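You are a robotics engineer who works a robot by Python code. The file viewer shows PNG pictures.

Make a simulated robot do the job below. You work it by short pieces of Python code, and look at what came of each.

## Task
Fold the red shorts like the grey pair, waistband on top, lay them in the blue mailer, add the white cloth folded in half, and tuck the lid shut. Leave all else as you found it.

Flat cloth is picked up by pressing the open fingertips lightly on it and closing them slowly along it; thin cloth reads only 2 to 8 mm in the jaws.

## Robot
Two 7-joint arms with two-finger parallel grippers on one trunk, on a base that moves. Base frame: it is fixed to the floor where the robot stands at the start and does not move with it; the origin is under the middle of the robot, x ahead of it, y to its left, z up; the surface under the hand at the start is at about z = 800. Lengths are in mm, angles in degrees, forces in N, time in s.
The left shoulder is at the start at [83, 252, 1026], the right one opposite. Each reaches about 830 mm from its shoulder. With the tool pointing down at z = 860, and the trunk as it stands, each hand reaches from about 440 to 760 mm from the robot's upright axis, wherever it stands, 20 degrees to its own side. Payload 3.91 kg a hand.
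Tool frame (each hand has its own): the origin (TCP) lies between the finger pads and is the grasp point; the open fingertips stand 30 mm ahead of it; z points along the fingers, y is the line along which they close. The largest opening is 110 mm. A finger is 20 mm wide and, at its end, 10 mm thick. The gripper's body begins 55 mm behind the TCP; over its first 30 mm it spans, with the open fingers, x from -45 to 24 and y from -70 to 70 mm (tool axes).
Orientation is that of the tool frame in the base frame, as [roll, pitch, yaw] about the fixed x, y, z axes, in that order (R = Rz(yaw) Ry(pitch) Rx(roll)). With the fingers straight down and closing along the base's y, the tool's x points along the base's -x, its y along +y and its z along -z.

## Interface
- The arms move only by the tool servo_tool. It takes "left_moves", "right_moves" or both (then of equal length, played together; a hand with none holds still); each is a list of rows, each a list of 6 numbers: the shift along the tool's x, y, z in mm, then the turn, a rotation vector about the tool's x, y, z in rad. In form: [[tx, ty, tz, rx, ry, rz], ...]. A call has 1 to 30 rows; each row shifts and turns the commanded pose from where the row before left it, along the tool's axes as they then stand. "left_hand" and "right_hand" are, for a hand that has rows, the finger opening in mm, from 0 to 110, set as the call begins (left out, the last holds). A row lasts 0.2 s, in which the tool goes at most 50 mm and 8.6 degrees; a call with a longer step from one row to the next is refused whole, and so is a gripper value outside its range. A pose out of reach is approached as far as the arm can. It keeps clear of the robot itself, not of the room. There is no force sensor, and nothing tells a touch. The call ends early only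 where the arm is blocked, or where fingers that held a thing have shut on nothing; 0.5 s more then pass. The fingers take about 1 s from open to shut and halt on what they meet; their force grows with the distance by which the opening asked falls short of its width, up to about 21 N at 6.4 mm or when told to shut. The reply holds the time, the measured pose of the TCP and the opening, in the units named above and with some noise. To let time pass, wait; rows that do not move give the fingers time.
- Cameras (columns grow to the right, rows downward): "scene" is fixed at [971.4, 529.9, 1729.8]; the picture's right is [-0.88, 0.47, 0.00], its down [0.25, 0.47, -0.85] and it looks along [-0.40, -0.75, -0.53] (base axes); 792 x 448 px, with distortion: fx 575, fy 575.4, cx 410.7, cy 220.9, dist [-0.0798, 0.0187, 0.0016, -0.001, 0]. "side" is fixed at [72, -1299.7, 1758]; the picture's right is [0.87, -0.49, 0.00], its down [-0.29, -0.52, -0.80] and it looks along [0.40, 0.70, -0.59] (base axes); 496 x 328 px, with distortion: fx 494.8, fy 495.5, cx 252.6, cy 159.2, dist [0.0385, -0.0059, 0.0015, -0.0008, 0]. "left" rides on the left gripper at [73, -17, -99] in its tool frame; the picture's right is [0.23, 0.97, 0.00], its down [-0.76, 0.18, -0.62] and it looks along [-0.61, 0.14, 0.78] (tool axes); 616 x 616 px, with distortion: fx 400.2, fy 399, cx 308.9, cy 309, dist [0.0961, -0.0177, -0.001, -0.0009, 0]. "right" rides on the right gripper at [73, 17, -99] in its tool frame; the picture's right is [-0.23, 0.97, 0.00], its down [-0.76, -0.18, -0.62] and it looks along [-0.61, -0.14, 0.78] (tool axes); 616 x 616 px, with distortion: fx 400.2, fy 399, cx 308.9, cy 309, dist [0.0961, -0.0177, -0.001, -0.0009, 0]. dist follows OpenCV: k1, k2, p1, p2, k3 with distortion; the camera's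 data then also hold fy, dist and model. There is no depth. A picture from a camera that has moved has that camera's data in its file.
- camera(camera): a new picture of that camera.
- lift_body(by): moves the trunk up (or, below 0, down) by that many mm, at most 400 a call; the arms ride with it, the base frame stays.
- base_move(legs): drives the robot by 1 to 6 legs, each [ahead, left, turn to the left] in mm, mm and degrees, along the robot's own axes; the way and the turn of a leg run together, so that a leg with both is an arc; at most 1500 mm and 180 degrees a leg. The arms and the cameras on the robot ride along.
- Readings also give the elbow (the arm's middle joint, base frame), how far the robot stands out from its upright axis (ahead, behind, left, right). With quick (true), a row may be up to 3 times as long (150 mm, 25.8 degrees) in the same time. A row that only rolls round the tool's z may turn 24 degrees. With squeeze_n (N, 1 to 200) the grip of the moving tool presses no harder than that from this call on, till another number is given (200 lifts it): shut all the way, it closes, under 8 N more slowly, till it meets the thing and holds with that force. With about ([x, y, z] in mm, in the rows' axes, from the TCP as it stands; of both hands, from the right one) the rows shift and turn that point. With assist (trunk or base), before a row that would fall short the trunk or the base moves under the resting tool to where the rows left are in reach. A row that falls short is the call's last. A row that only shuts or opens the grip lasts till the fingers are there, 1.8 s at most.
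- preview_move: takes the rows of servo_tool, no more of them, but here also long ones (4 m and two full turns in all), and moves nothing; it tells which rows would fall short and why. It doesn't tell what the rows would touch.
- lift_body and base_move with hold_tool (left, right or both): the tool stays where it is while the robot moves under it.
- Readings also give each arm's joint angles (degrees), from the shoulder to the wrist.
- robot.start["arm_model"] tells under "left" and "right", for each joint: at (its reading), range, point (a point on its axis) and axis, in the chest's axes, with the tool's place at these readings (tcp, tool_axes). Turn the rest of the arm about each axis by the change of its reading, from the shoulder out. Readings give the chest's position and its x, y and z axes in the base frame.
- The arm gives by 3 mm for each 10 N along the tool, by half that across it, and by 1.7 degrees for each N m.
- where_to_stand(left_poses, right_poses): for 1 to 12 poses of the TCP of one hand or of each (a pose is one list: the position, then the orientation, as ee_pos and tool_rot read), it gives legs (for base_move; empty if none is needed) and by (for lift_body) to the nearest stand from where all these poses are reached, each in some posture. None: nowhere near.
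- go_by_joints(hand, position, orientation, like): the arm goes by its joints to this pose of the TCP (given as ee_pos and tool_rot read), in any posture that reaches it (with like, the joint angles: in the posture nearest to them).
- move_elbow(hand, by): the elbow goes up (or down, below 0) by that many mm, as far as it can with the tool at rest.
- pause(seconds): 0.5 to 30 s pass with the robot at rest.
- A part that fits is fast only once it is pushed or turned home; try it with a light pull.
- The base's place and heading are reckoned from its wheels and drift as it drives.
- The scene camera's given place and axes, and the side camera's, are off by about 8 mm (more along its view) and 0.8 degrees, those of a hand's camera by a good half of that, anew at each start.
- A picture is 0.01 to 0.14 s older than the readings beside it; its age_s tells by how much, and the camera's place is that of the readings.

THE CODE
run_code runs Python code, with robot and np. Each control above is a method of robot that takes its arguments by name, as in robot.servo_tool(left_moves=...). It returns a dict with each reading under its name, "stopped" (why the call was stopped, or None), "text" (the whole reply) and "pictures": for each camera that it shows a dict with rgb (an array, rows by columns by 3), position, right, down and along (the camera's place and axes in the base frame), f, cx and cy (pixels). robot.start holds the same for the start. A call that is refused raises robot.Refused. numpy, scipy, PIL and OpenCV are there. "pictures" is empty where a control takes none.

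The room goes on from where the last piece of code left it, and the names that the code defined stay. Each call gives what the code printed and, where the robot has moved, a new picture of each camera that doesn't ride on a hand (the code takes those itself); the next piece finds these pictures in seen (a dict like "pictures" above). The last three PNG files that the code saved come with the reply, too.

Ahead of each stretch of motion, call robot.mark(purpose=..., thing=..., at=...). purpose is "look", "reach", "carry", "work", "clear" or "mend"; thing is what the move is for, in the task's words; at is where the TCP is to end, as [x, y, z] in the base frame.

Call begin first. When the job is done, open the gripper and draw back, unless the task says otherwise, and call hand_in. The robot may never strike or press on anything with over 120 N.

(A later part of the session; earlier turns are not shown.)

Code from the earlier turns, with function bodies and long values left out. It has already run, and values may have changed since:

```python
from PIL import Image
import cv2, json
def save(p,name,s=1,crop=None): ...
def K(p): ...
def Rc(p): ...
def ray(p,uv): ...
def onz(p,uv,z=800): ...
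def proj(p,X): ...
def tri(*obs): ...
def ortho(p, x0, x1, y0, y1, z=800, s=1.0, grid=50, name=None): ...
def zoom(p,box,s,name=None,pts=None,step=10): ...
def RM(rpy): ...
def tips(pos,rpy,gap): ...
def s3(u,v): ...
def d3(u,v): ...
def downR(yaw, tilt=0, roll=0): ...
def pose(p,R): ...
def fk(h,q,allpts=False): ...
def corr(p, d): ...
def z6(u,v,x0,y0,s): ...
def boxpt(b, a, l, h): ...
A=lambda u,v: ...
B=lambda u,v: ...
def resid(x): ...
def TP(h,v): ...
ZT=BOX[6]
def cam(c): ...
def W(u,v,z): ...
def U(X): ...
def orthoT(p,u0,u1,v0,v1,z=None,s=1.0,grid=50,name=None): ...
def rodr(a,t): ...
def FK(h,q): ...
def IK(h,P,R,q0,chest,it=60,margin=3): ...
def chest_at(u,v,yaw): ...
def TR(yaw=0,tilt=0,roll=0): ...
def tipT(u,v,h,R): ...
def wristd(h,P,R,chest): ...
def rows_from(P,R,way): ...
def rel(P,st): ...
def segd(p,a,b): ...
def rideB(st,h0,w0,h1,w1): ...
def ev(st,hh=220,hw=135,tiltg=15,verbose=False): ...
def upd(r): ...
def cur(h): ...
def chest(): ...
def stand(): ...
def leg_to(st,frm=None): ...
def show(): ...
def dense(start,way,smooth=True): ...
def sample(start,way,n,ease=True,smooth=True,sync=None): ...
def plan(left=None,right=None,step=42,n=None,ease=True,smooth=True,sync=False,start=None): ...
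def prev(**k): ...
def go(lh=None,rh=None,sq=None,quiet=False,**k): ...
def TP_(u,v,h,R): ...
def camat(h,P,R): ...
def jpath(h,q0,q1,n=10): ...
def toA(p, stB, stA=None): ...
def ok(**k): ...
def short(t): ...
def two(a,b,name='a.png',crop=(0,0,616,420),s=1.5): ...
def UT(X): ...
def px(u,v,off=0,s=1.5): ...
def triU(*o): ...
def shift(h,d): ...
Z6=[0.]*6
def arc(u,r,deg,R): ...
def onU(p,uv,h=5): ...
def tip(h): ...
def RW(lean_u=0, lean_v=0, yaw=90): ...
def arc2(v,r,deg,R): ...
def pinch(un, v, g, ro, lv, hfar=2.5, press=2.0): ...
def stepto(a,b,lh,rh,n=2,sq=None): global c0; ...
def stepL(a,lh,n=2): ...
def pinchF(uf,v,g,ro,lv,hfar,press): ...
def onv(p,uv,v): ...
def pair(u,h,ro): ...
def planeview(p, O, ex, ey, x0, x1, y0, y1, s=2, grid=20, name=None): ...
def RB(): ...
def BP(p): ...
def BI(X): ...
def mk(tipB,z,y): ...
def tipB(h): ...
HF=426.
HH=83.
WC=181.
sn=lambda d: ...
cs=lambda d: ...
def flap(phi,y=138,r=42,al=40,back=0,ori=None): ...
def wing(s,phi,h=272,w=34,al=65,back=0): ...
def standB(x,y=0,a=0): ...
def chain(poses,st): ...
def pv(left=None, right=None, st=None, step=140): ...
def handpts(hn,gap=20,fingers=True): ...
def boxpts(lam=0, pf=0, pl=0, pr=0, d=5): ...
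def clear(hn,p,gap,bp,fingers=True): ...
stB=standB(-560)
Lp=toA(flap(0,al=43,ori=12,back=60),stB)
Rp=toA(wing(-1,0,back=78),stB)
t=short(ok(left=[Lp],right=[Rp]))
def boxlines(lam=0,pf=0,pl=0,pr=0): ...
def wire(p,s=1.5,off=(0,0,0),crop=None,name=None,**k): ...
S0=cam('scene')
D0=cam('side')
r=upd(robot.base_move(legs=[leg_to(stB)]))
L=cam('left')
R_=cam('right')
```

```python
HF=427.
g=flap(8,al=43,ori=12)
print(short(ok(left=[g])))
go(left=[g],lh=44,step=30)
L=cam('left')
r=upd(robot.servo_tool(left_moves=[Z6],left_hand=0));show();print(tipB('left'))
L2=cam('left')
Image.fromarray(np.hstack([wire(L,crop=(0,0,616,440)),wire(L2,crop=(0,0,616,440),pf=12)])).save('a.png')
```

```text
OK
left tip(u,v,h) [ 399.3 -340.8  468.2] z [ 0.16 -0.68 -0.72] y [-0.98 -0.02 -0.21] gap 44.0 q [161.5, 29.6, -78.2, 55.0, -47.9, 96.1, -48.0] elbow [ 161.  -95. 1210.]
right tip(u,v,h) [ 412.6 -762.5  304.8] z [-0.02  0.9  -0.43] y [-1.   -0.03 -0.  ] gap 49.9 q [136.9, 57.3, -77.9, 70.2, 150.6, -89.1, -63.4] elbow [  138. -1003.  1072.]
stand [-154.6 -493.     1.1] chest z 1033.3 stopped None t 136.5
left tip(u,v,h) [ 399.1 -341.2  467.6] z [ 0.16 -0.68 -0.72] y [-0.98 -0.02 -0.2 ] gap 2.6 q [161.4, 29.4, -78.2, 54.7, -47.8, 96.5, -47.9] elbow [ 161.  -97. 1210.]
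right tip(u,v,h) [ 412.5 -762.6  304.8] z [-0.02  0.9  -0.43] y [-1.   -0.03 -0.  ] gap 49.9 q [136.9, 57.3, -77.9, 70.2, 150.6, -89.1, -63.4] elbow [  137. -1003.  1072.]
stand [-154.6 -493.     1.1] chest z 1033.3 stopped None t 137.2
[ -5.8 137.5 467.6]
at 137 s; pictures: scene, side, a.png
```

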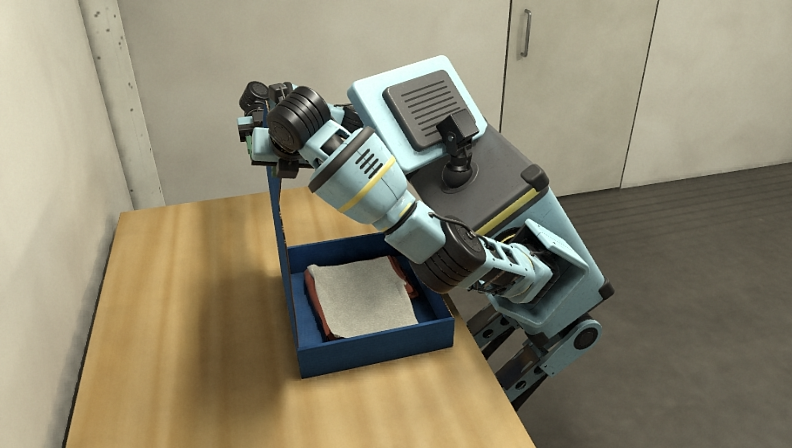

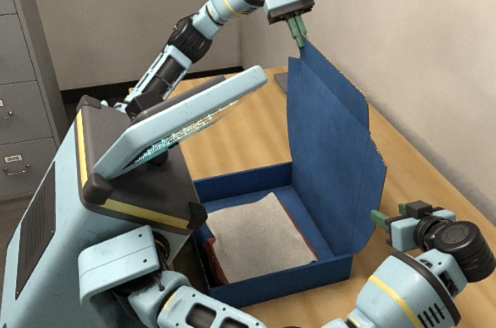

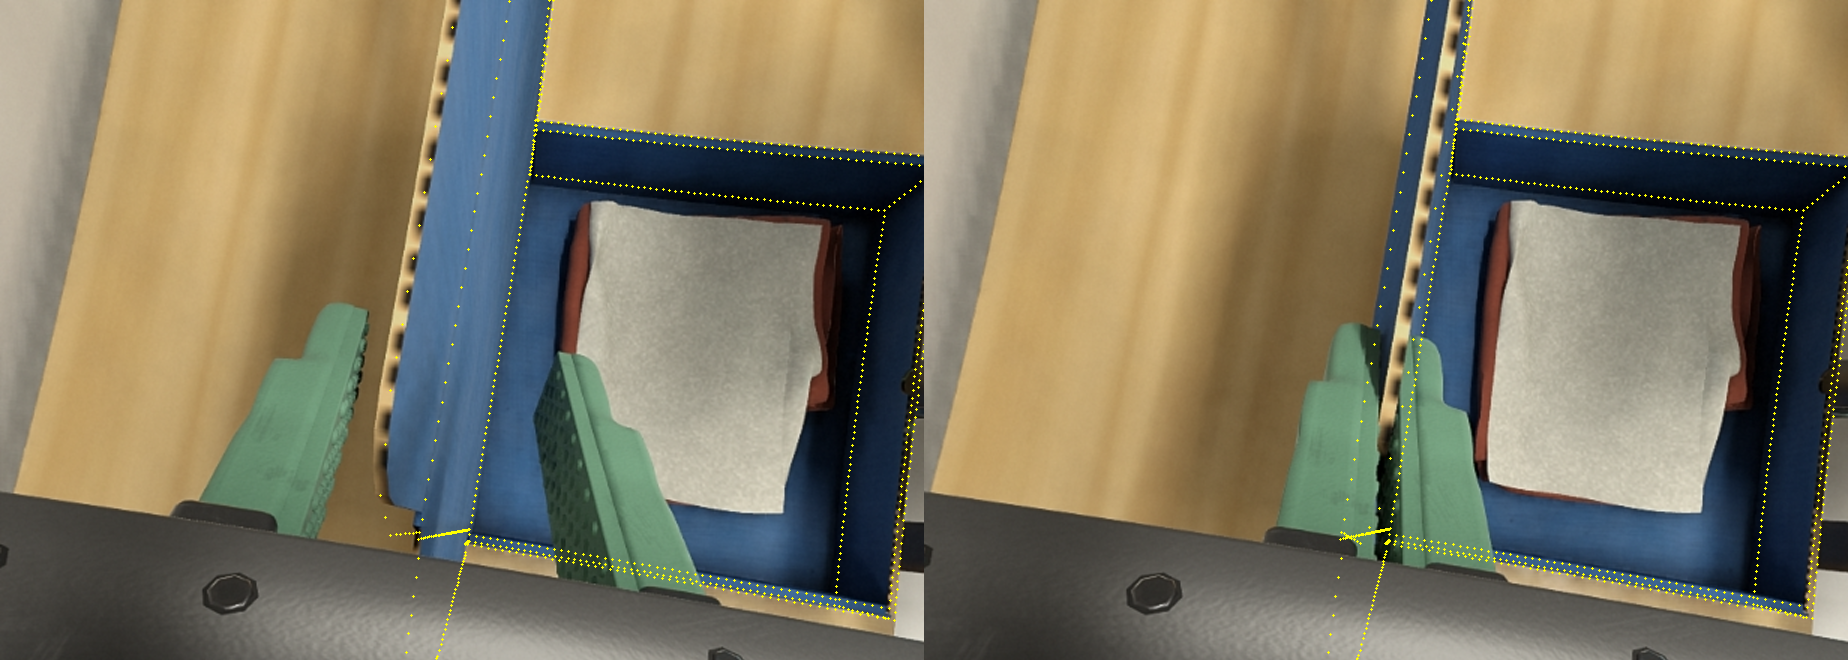

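```python
way=[flap(p,al=43) for p in(20,30,40,50,60,70,80,90)]
print(short(ok(left=way)))
robot.mark(purpose='work',thing='front flap of the mailer lid',at=[float(x) for x in flap(128,al=43)[0]])
go(left=way)
L=cam('left');R_=cam('right')
Image.fromarray(np.hstack([wire(L,crop=(0,0,616,440),pf=90),wire(R_,crop=(0,0,616,440),pf=90)])).save('a.png')
wire(cam('side'),s=3,name='d.png',pf=90,off=(-10,-24,0));
```

```text
OK
left tip(u,v,h) [ 363.9 -341.3  427. ] z [ 0.75 -0.67 -0.01] y [-0.    0.01 -1.  ] gap 2.6 q [137.7, 63.2, -63.2, 126.1, -110.7, 38.3, -46.1] elbow [  85.   50. 1075.]
right tip(u,v,h) [ 412.7 -762.6  304.7] z [-0.02  0.9  -0.43] y [-1.   -0.03 -0.  ] gap 49.9 q [137.0, 57.3, -77.9, 70.2, 150.6, -89.1, -63.4] elbow [  138. -1003.  1072.]
stand [-154.6 -493.     1.1] chest z 1033.0 stopped None t 140.4
at 141 s; pictures: scene, side, a.png, d.png
```

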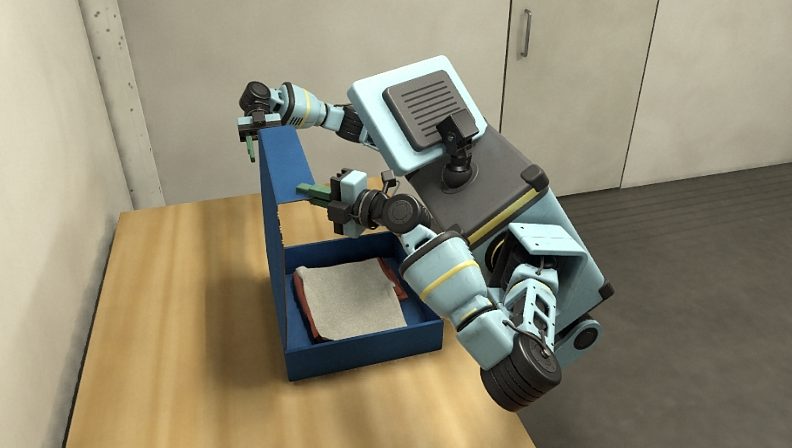

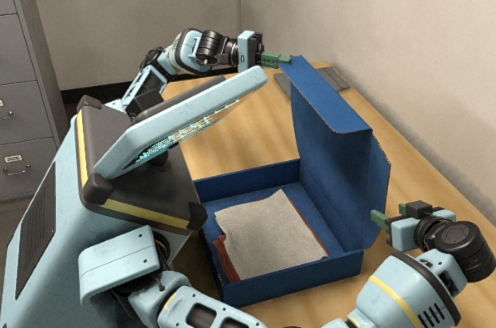

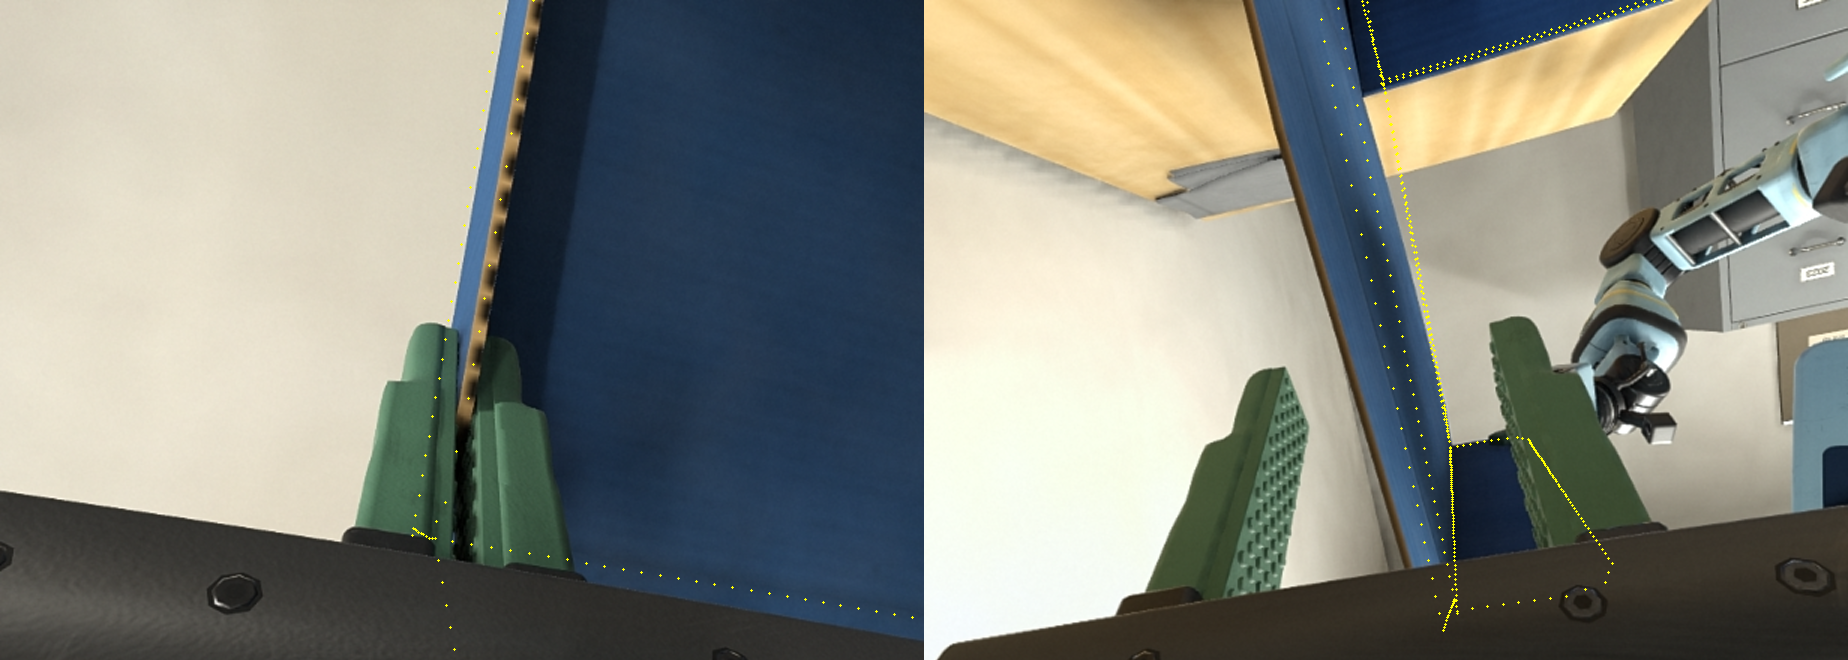

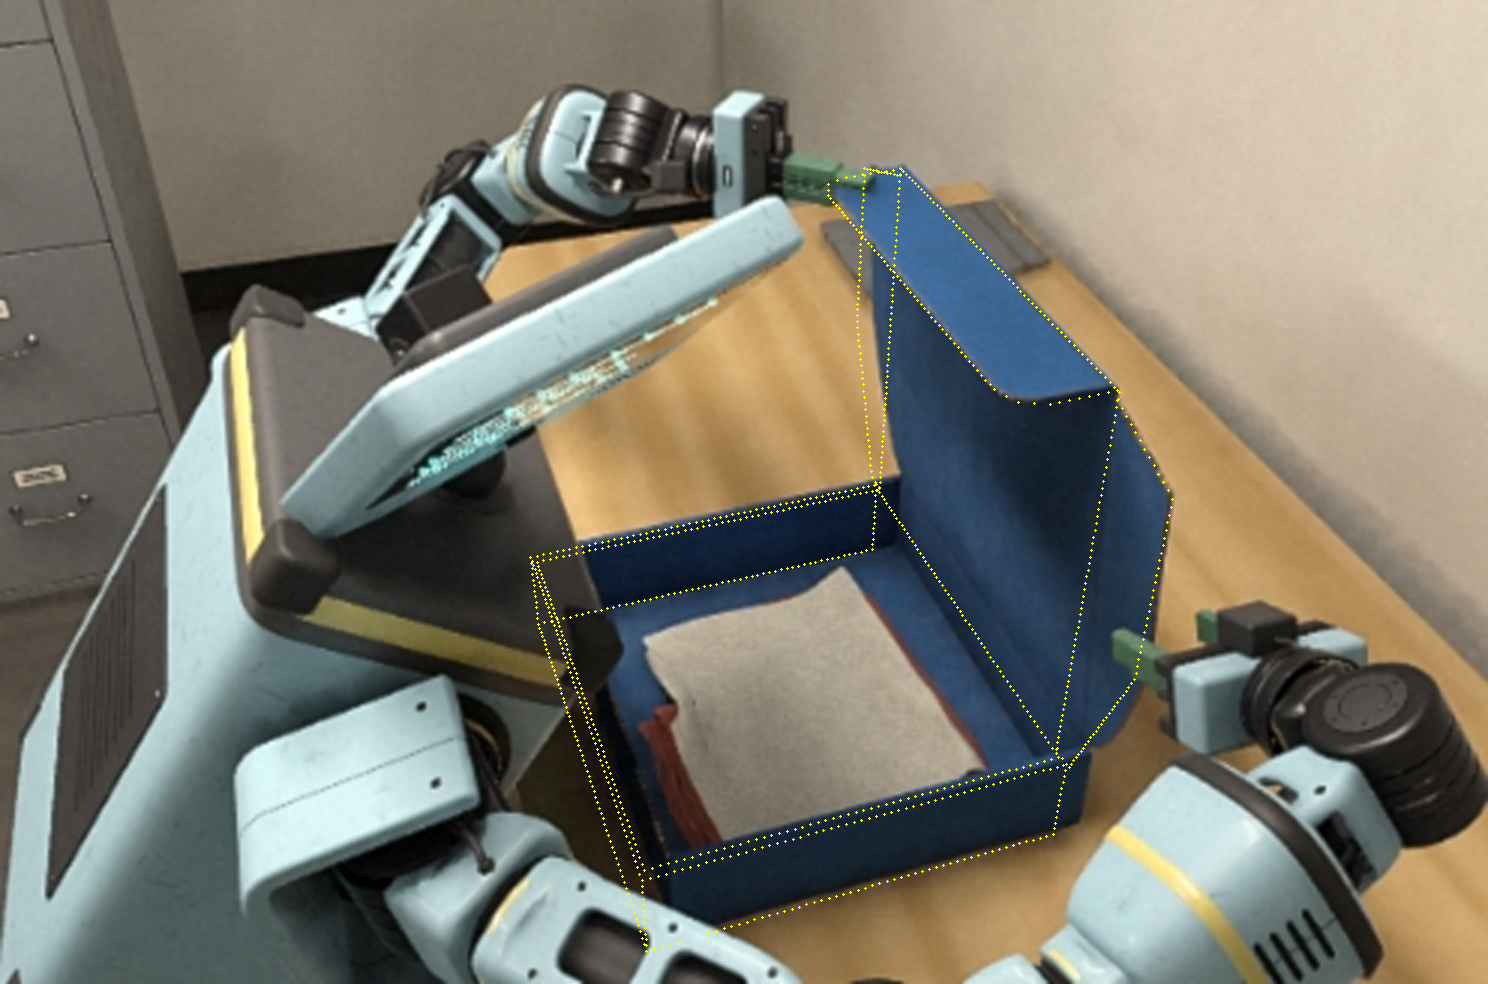

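```python
S1=cam('scene');D1=cam('side')
a=zoom(S0,(270,220,470,390),4.5);b=zoom(S1,(270,220,470,390),4.5)
Image.fromarray(np.hstack([a,b])).save('s.png')
a=zoom(D0,(170,140,390,325),4.2);b=zoom(D1,(170,140,390,325),4.2)
Image.fromarray(np.hstack([a,b])).save('d.png')
```

```text
at 141 s; pictures: s.png, d.png
```

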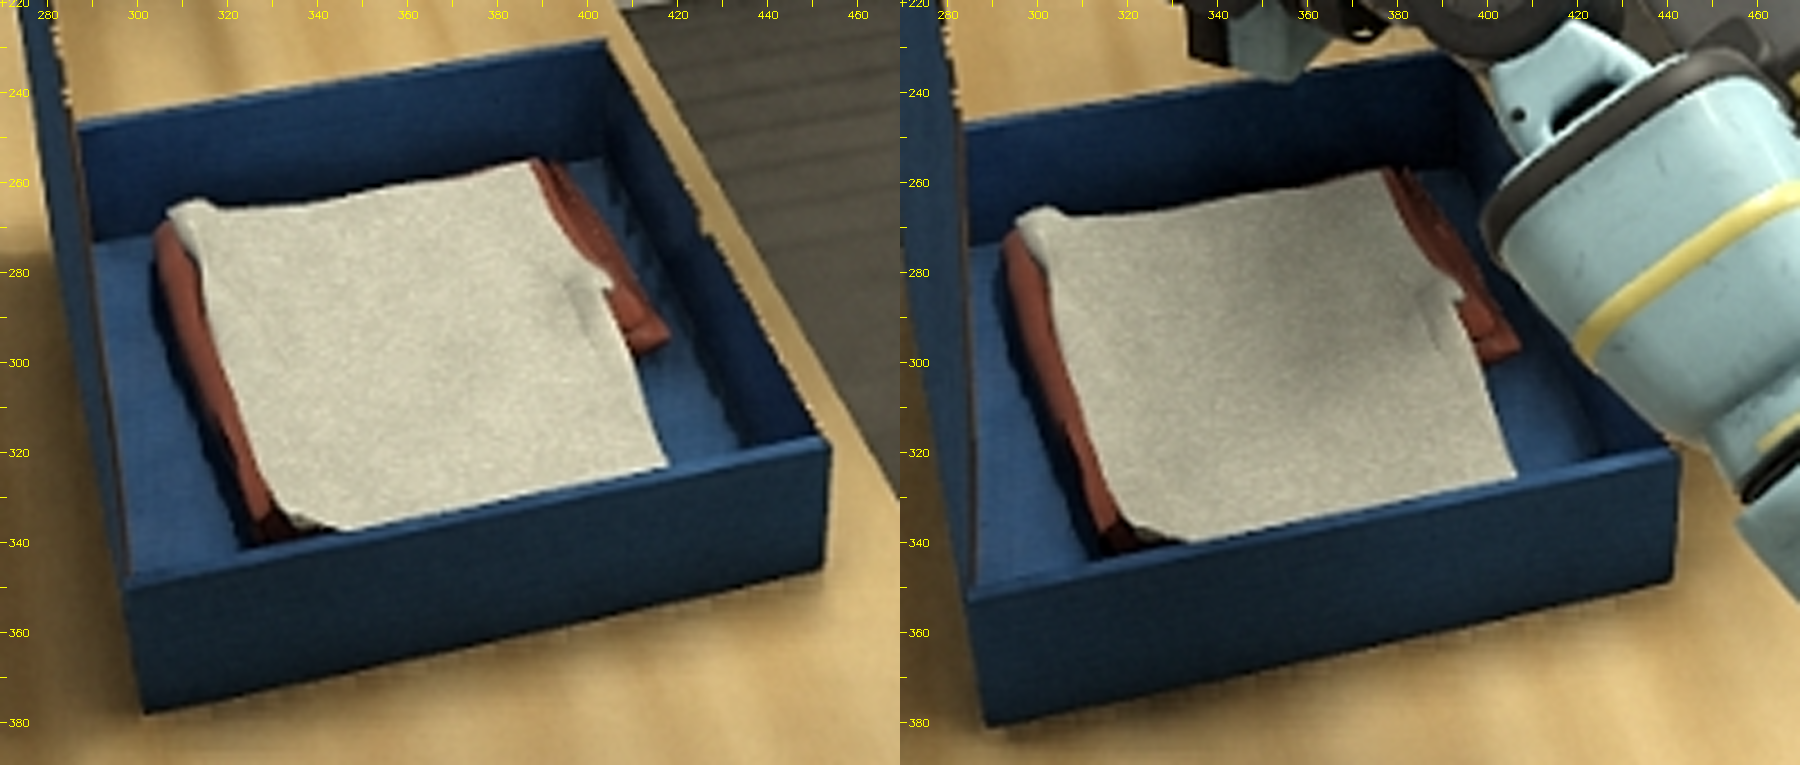

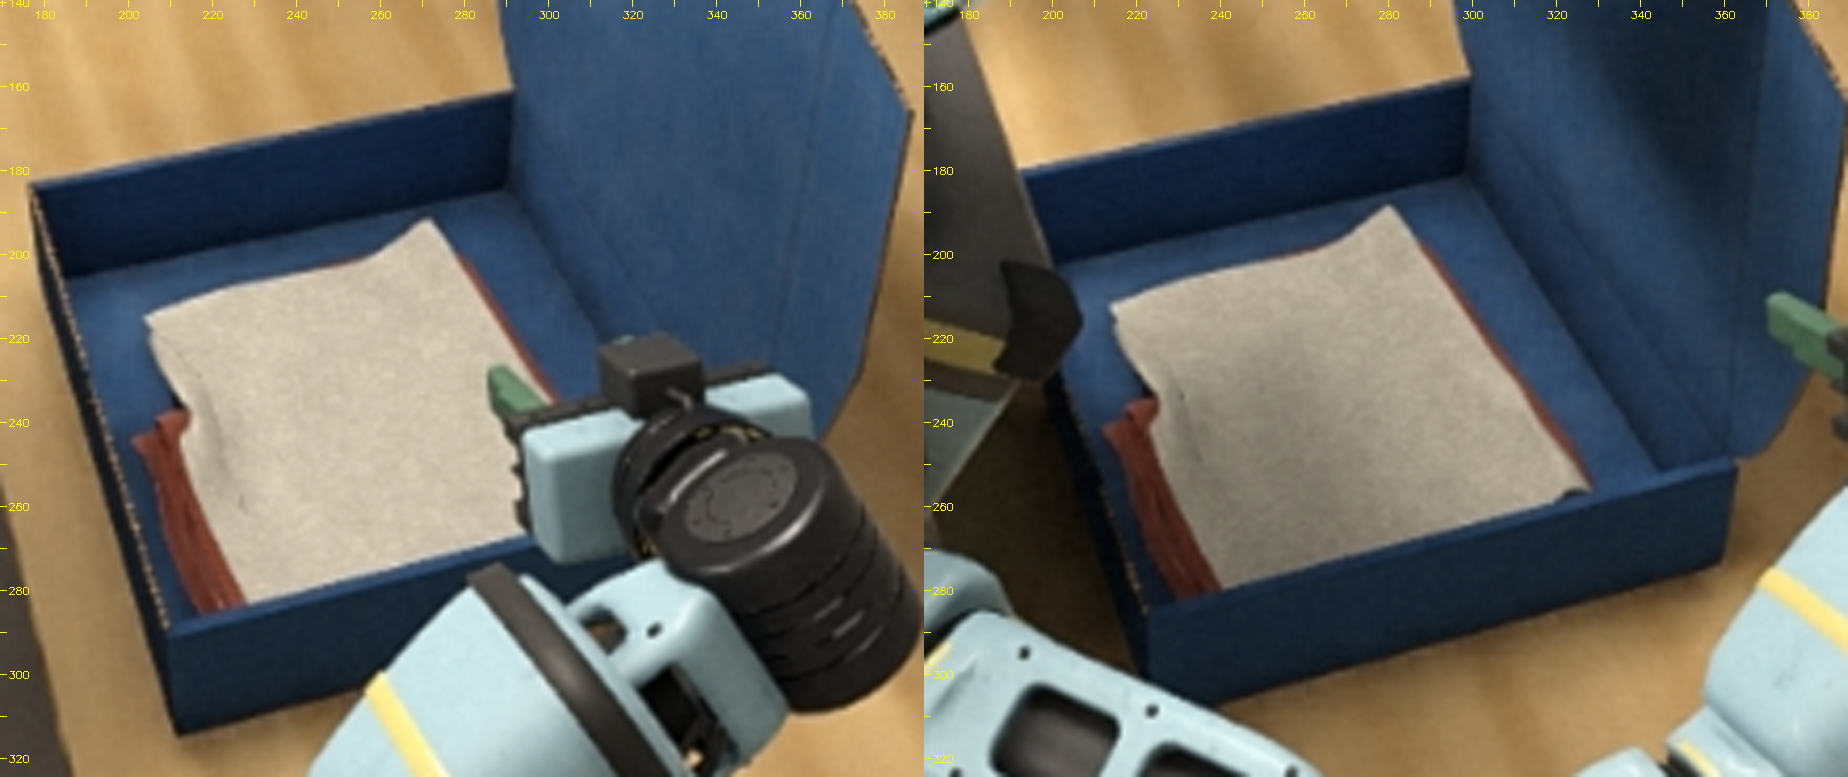

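```python
def zp(u,v,box,s,off=0): return (box[0]+(u-off)/s-.5,box[1]+v/s-.5)
bs=(270,220);bd=(170,140)
def Bz(p,uv,h): return BI(onz(p,uv,ZT+h))
for nm,p0,p1,a,b,h,bx,s,off in(('LR bottom',S0,S1,(145,714),(986,727),0,bs,4.5,900),('LF bottom',S0,S1,(823,567),(1672,581),0,bs,4.5,900),('LF top',S0,S1,(831,445),(1680,455),83,bs,4.5,900),('LR top',S0,S1,(124,591),(966,601),83,bs,4.5,900),('cloth',S0,S1,(668,465),(1517,476),30,bs,4.5,900),('red',S0,S1,(670,338),(1520,347),20,bs,4.5,900),
  ('side LR top',D0,D1,(514,90),(1470,75),83,bd,4.2,924),('side RF top',D0,D1,(170,636),(1150,613),83,bd,4.2,924),('side cloth',D0,D1,(430,218),(1390,205),30,bd,4.2,924)):
    A=Bz(p0,zp(*a,bx,s),h);B=Bz(p1,zp(*b,bx,s,off),h);print(nm,A,B,(B-A).round(1))
```

```text
LR bottom [ -6.5 171.6   0. ] [ 21.8 171.3   0. ] [28.3 -0.3  0. ]
LF bottom [-352.4  179.5    0. ] [-324.1  180.7    0. ] [28.3  1.2  0. ]
LF top [-352.7  180.7   83. ] [-326.2  179.7   83. ] [26.5 -1.   0. ]
LR top [ -5.2 173.3  83. ] [ 21.3 171.6  83. ] [26.5 -1.7  0. ]
cloth [-291.1  113.1   30. ] [-263.4  112.8   30. ] [27.7 -0.3  0. ]
red [-329.7    3.2   20. ] [-300.8    1.9   20. ] [28.9 -1.3  0. ]
side LR top [ -7.  170.6  83. ] [ 21.6 179.7  83. ] [28.6  9.1  0. ]
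side RF top [-360.9 -209.8   83. ] [-329.1 -205.    83. ] [31.8  4.8  0. ]
side cloth [-89.4 117.3  30. ] [-60.6 122.3  30. ] [28.8  5.   0. ]
at 141 s; pictures: none, as the robot has not moved
```

```python
def flap2(phi,xc=2,hc=422,y=138,r=43,al=43,back=0):
    e2=np.array([-sn(phi),0,cs(phi)]);z=sn(al)*np.array([0,-1,0])-cs(al)*e2
    return mk(np.array([xc,y,hc])+r*e2-back*z,z,[-cs(phi),0,-sn(phi)])
way=[flap2(94,hc=422),flap2(105,hc=421.5),flap2(117,hc=421),flap2(129,hc=420.5)]
print(short(ok(left=way)))
go(left=way,step=30)
L=cam('left');R_=cam('right');S2=cam('scene');D2=cam('side')
Image.fromarray(np.hstack([wire(L,crop=(0,0,616,440),pf=124.5,lam=4.5,off=(28,2,0)),wire(R_,crop=(0,0,616,440),pf=124.5,lam=4.5,off=(28,2,0))])).save('a.png')
a=zoom(S1,(270,220,470,390),4.5);b=zoom(S2,(270,220,470,390),4.5)
Image.fromarray(np.hstack([a,b])).save('s.png')
a=zoom(D1,(170,140,390,325),4.2);b=zoom(D2,(170,140,390,325),4.2)
Image.fromarray(np.hstack([a,b])).save('d.png')
```

```text
OK
left tip(u,v,h) [ 373.4 -341.7  394.5] z [ 0.58 -0.67  0.46] y [ 0.63  0.02 -0.77] gap 2.4 q [89.6, 54.2, -34.2, 128.9, -163.4, 13.8, -53.3] elbow [104.  26. 924.]
right tip(u,v,h) [ 412.4 -762.9  304.8] z [-0.02  0.9  -0.43] y [-1.   -0.03 -0.  ] gap 49.9 q [136.9, 57.3, -77.9, 70.2, 150.6, -89.1, -63.5] elbow [  137. -1003.  1072.]
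stand [-154.6 -493.     1.1] chest z 1033.6 stopped None t 143.0
at 143 s; pictures: scene, side, a.png, s.png, d.png
```

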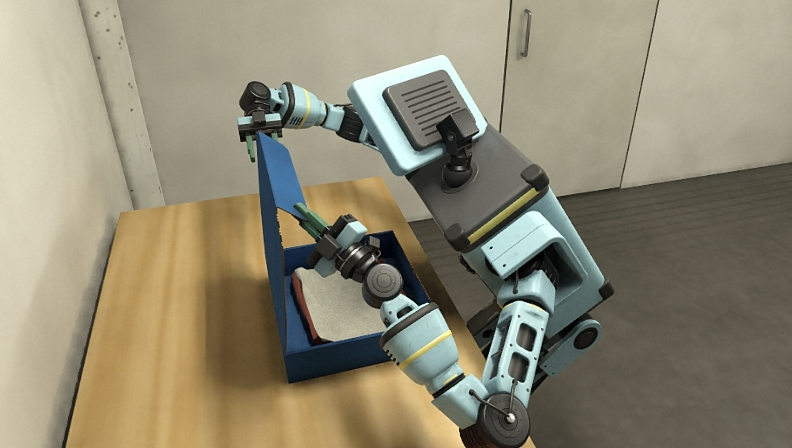

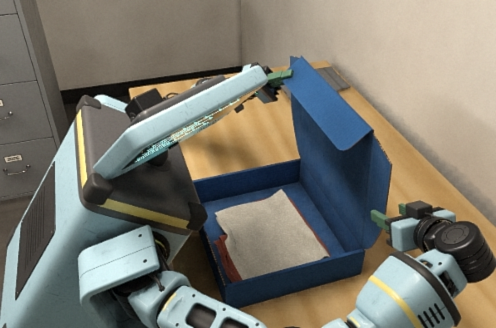

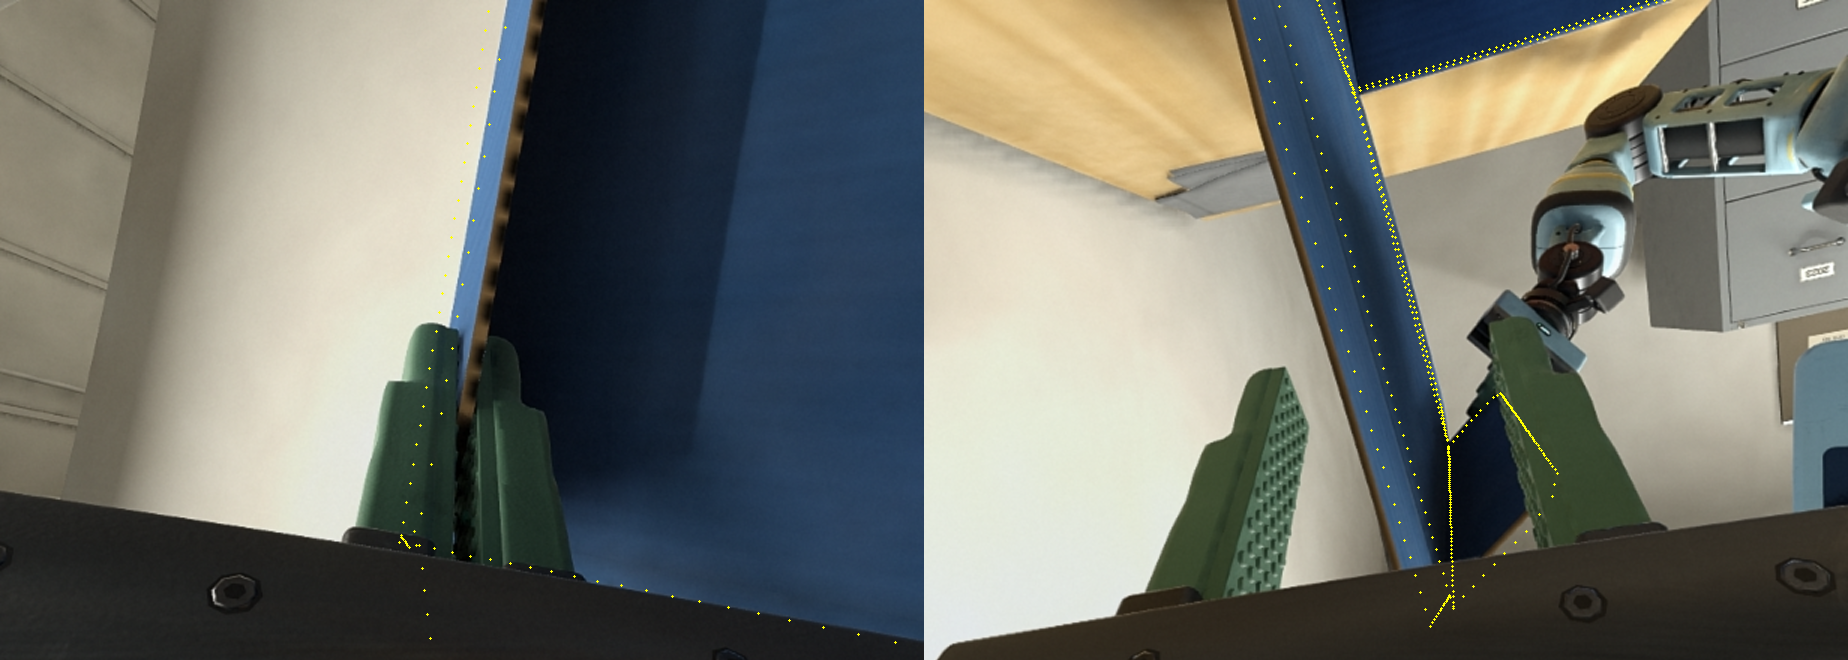

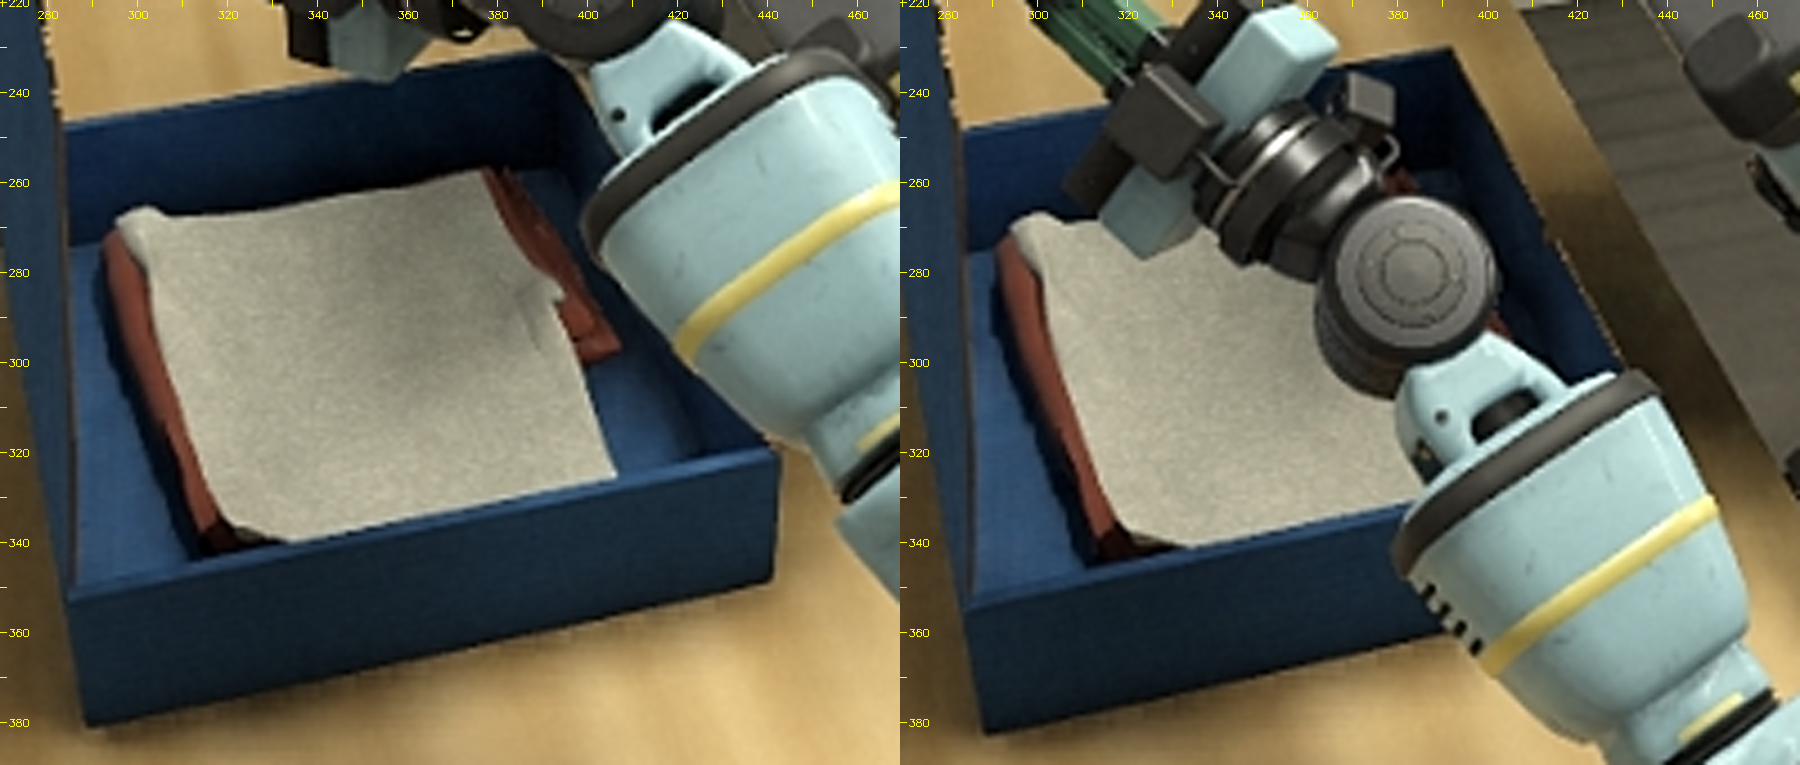

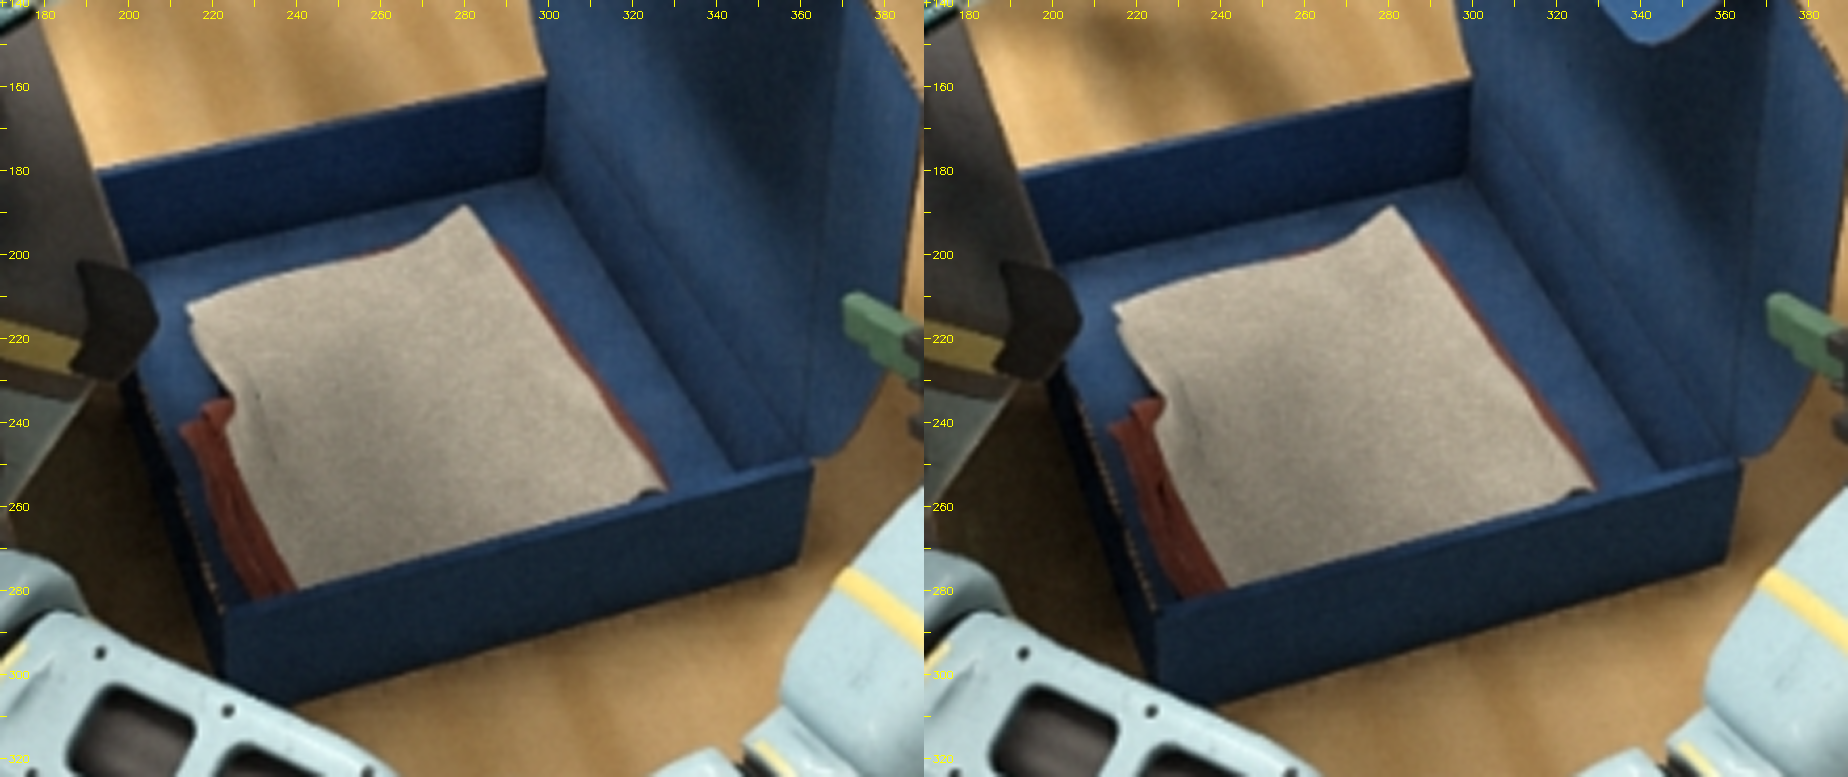

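```python
way=[flap2(118,hc=423,xc=3),flap2(108,hc=424,xc=4,back=4)]
print(short(ok(left=way)))
robot.mark(purpose='clear',thing='front flap of the mailer lid',at=[float(x) for x in way[-1][0]])
go(left=way,lh=40,n=4)
L=cam('left');R_=cam('right');S2=cam('scene');D2=cam('side')
Image.fromarray(np.hstack([wire(L,crop=(0,0,616,440),pf=100,lam=4.,off=(31,2,0)),wire(R_,crop=(0,0,616,440),pf=100,lam=4.,off=(31,2,0))])).save('a.png')
wire(S2,s=4,crop=(200,80,480,400),name='s.png',pf=100,lam=4,off=(31-8,2-19,0));
```

```text
OK
left tip(u,v,h) [ 365.6 -338.1  410.1] z [ 0.71 -0.66  0.24] y [ 0.32 -0.   -0.95] gap 40.9 q [103.9, 58.3, -36.8, 131.6, -133.7, 32.8, -53.9] elbow [104.  39. 977.]
right tip(u,v,h) [ 412.4 -762.5  304.8] z [-0.02  0.9  -0.43] y [-1.   -0.03 -0.  ] gap 49.9 q [136.9, 57.3, -77.9, 70.2, 150.6, -89.1, -63.4] elbow [  138. -1003.  1072.]
stand [-154.6 -493.     1.1] chest z 1033.2 stopped None t 144.3
at 144 s; pictures: scene, side, a.png, s.png
```

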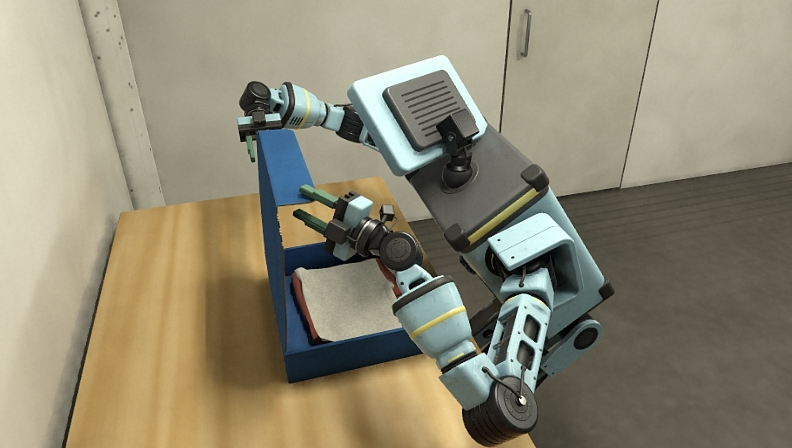

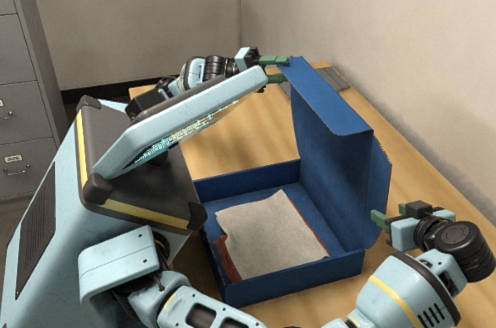

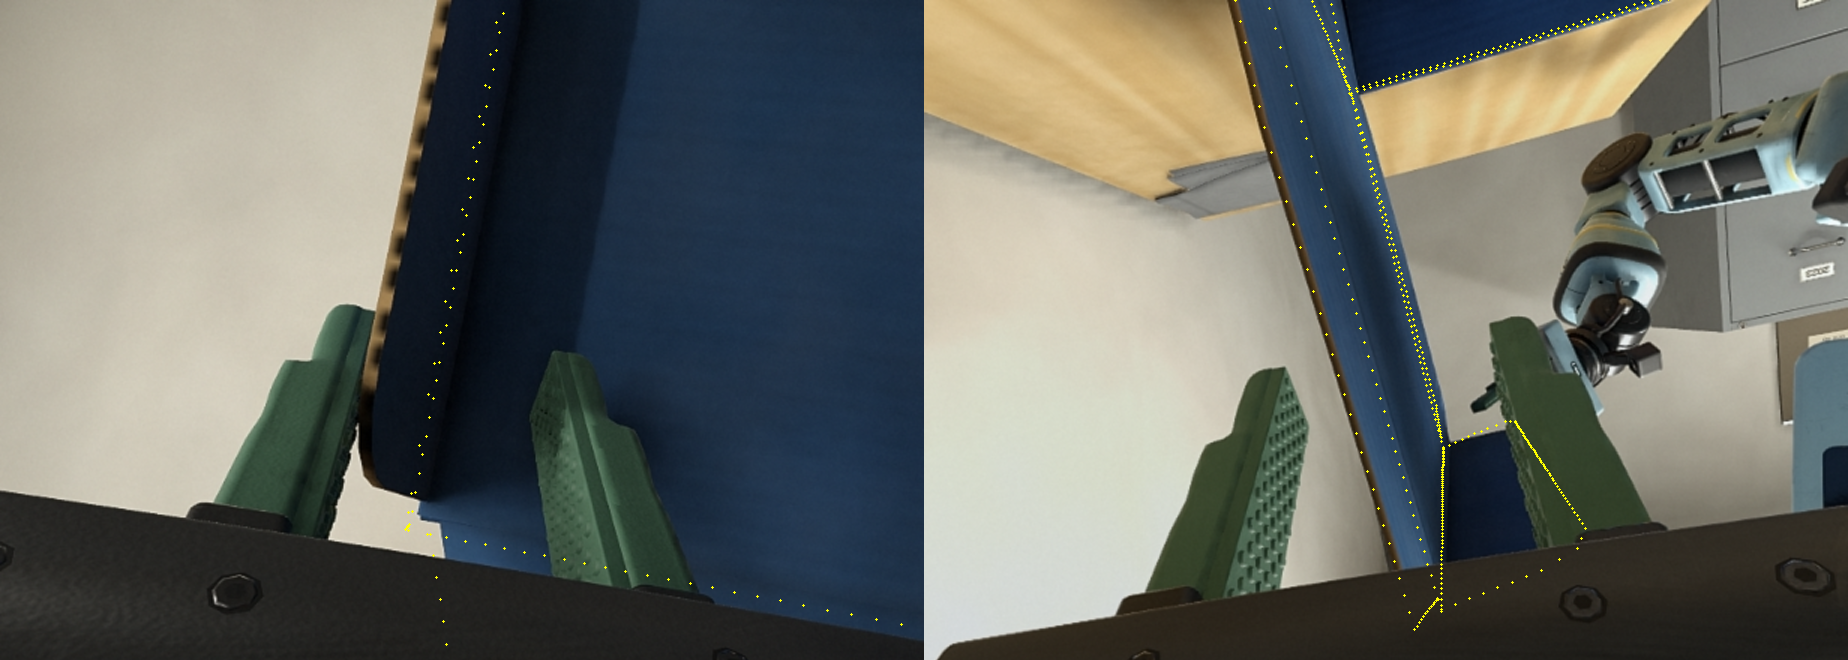

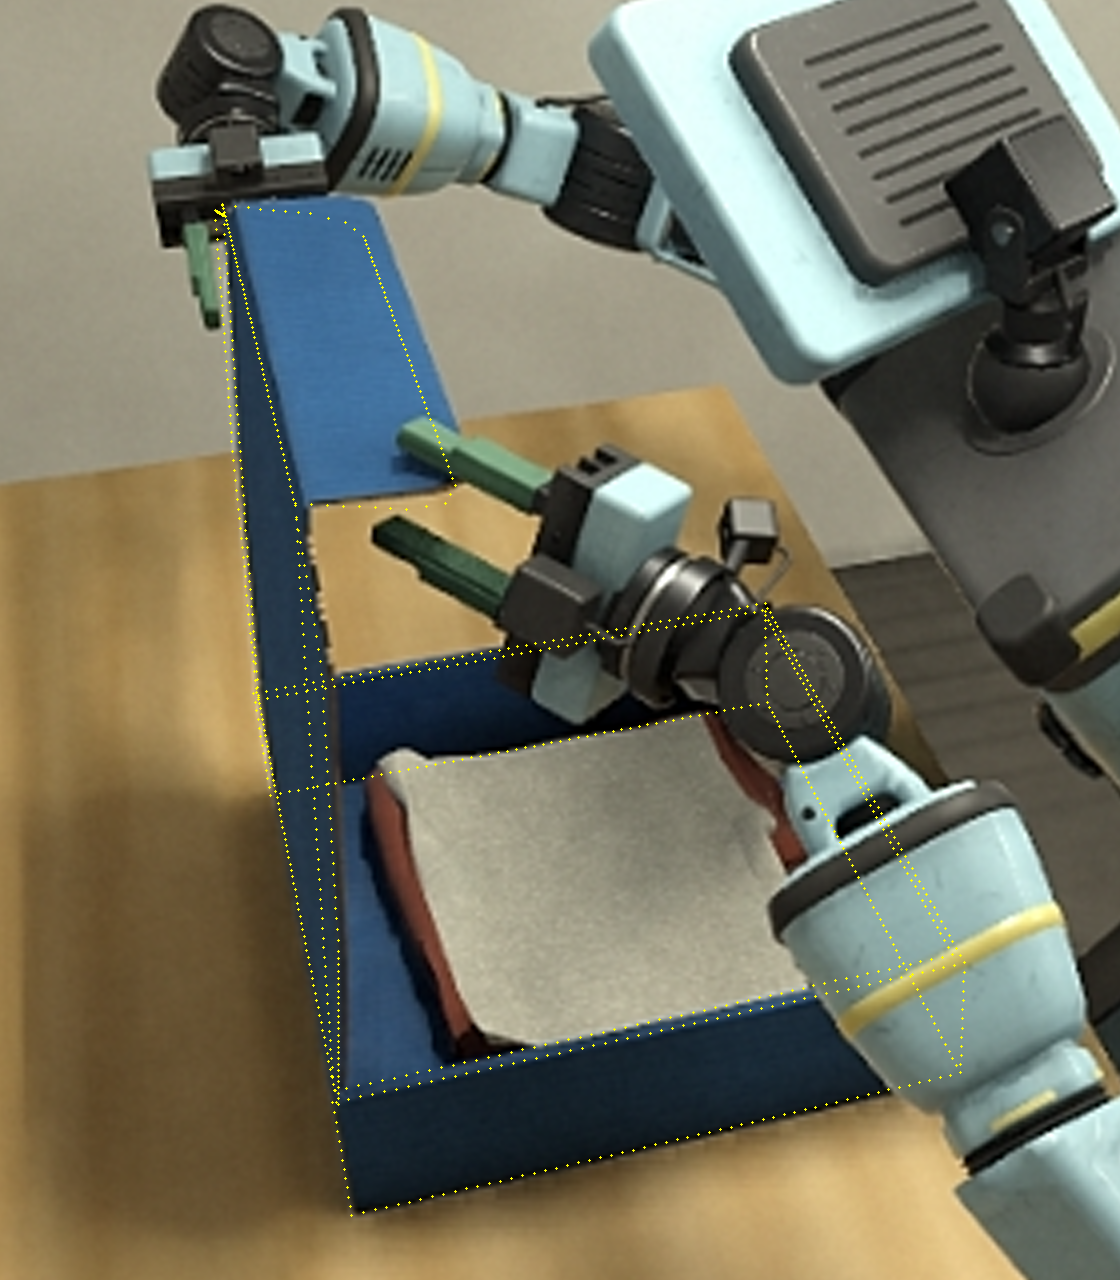

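```python
way=[flap2(92,hc=425,xc=4,back=10),flap2(76,hc=426,xc=4,back=30,al=50),flap2(66,hc=426,xc=4,back=75,al=55,y=150)]
print(short(ok(left=way)))
go(left=way,lh=50)
L=cam('left');R_=cam('right');S2=cam('scene');D2=cam('side')
Image.fromarray(np.hstack([wire(L,crop=(0,0,616,440),pf=60,lam=4.,off=(31,2,0)),wire(R_,crop=(0,0,616,440),pf=60,lam=4.,off=(31,2,0))])).save('a.png')
wire(S2,s=4,crop=(200,80,480,400),name='s.png',pf=60,lam=4,off=(31-8,2-19,0));
```

```text
OK
left tip(u,v,h) [ 328.8 -269.   460. ] z [ 0.54 -0.81 -0.23] y [-0.41 -0.01 -0.91] gap 49.9 q [126.3, 59.7, -33.8, 107.0, -68.1, 67.1, -67.3] elbow [ 100.   44. 1052.]
right tip(u,v,h) [ 412.6 -762.6  304.8] z [-0.02  0.9  -0.43] y [-1.   -0.03 -0.  ] gap 49.9 q [136.9, 57.3, -77.9, 70.2, 150.6, -89.1, -63.4] elbow [  137. -1003.  1072.]
stand [-154.6 -493.     1.1] chest z 1033.2 stopped None t 146.7
at 147 s; pictures: scene, side, a.png, s.png
```

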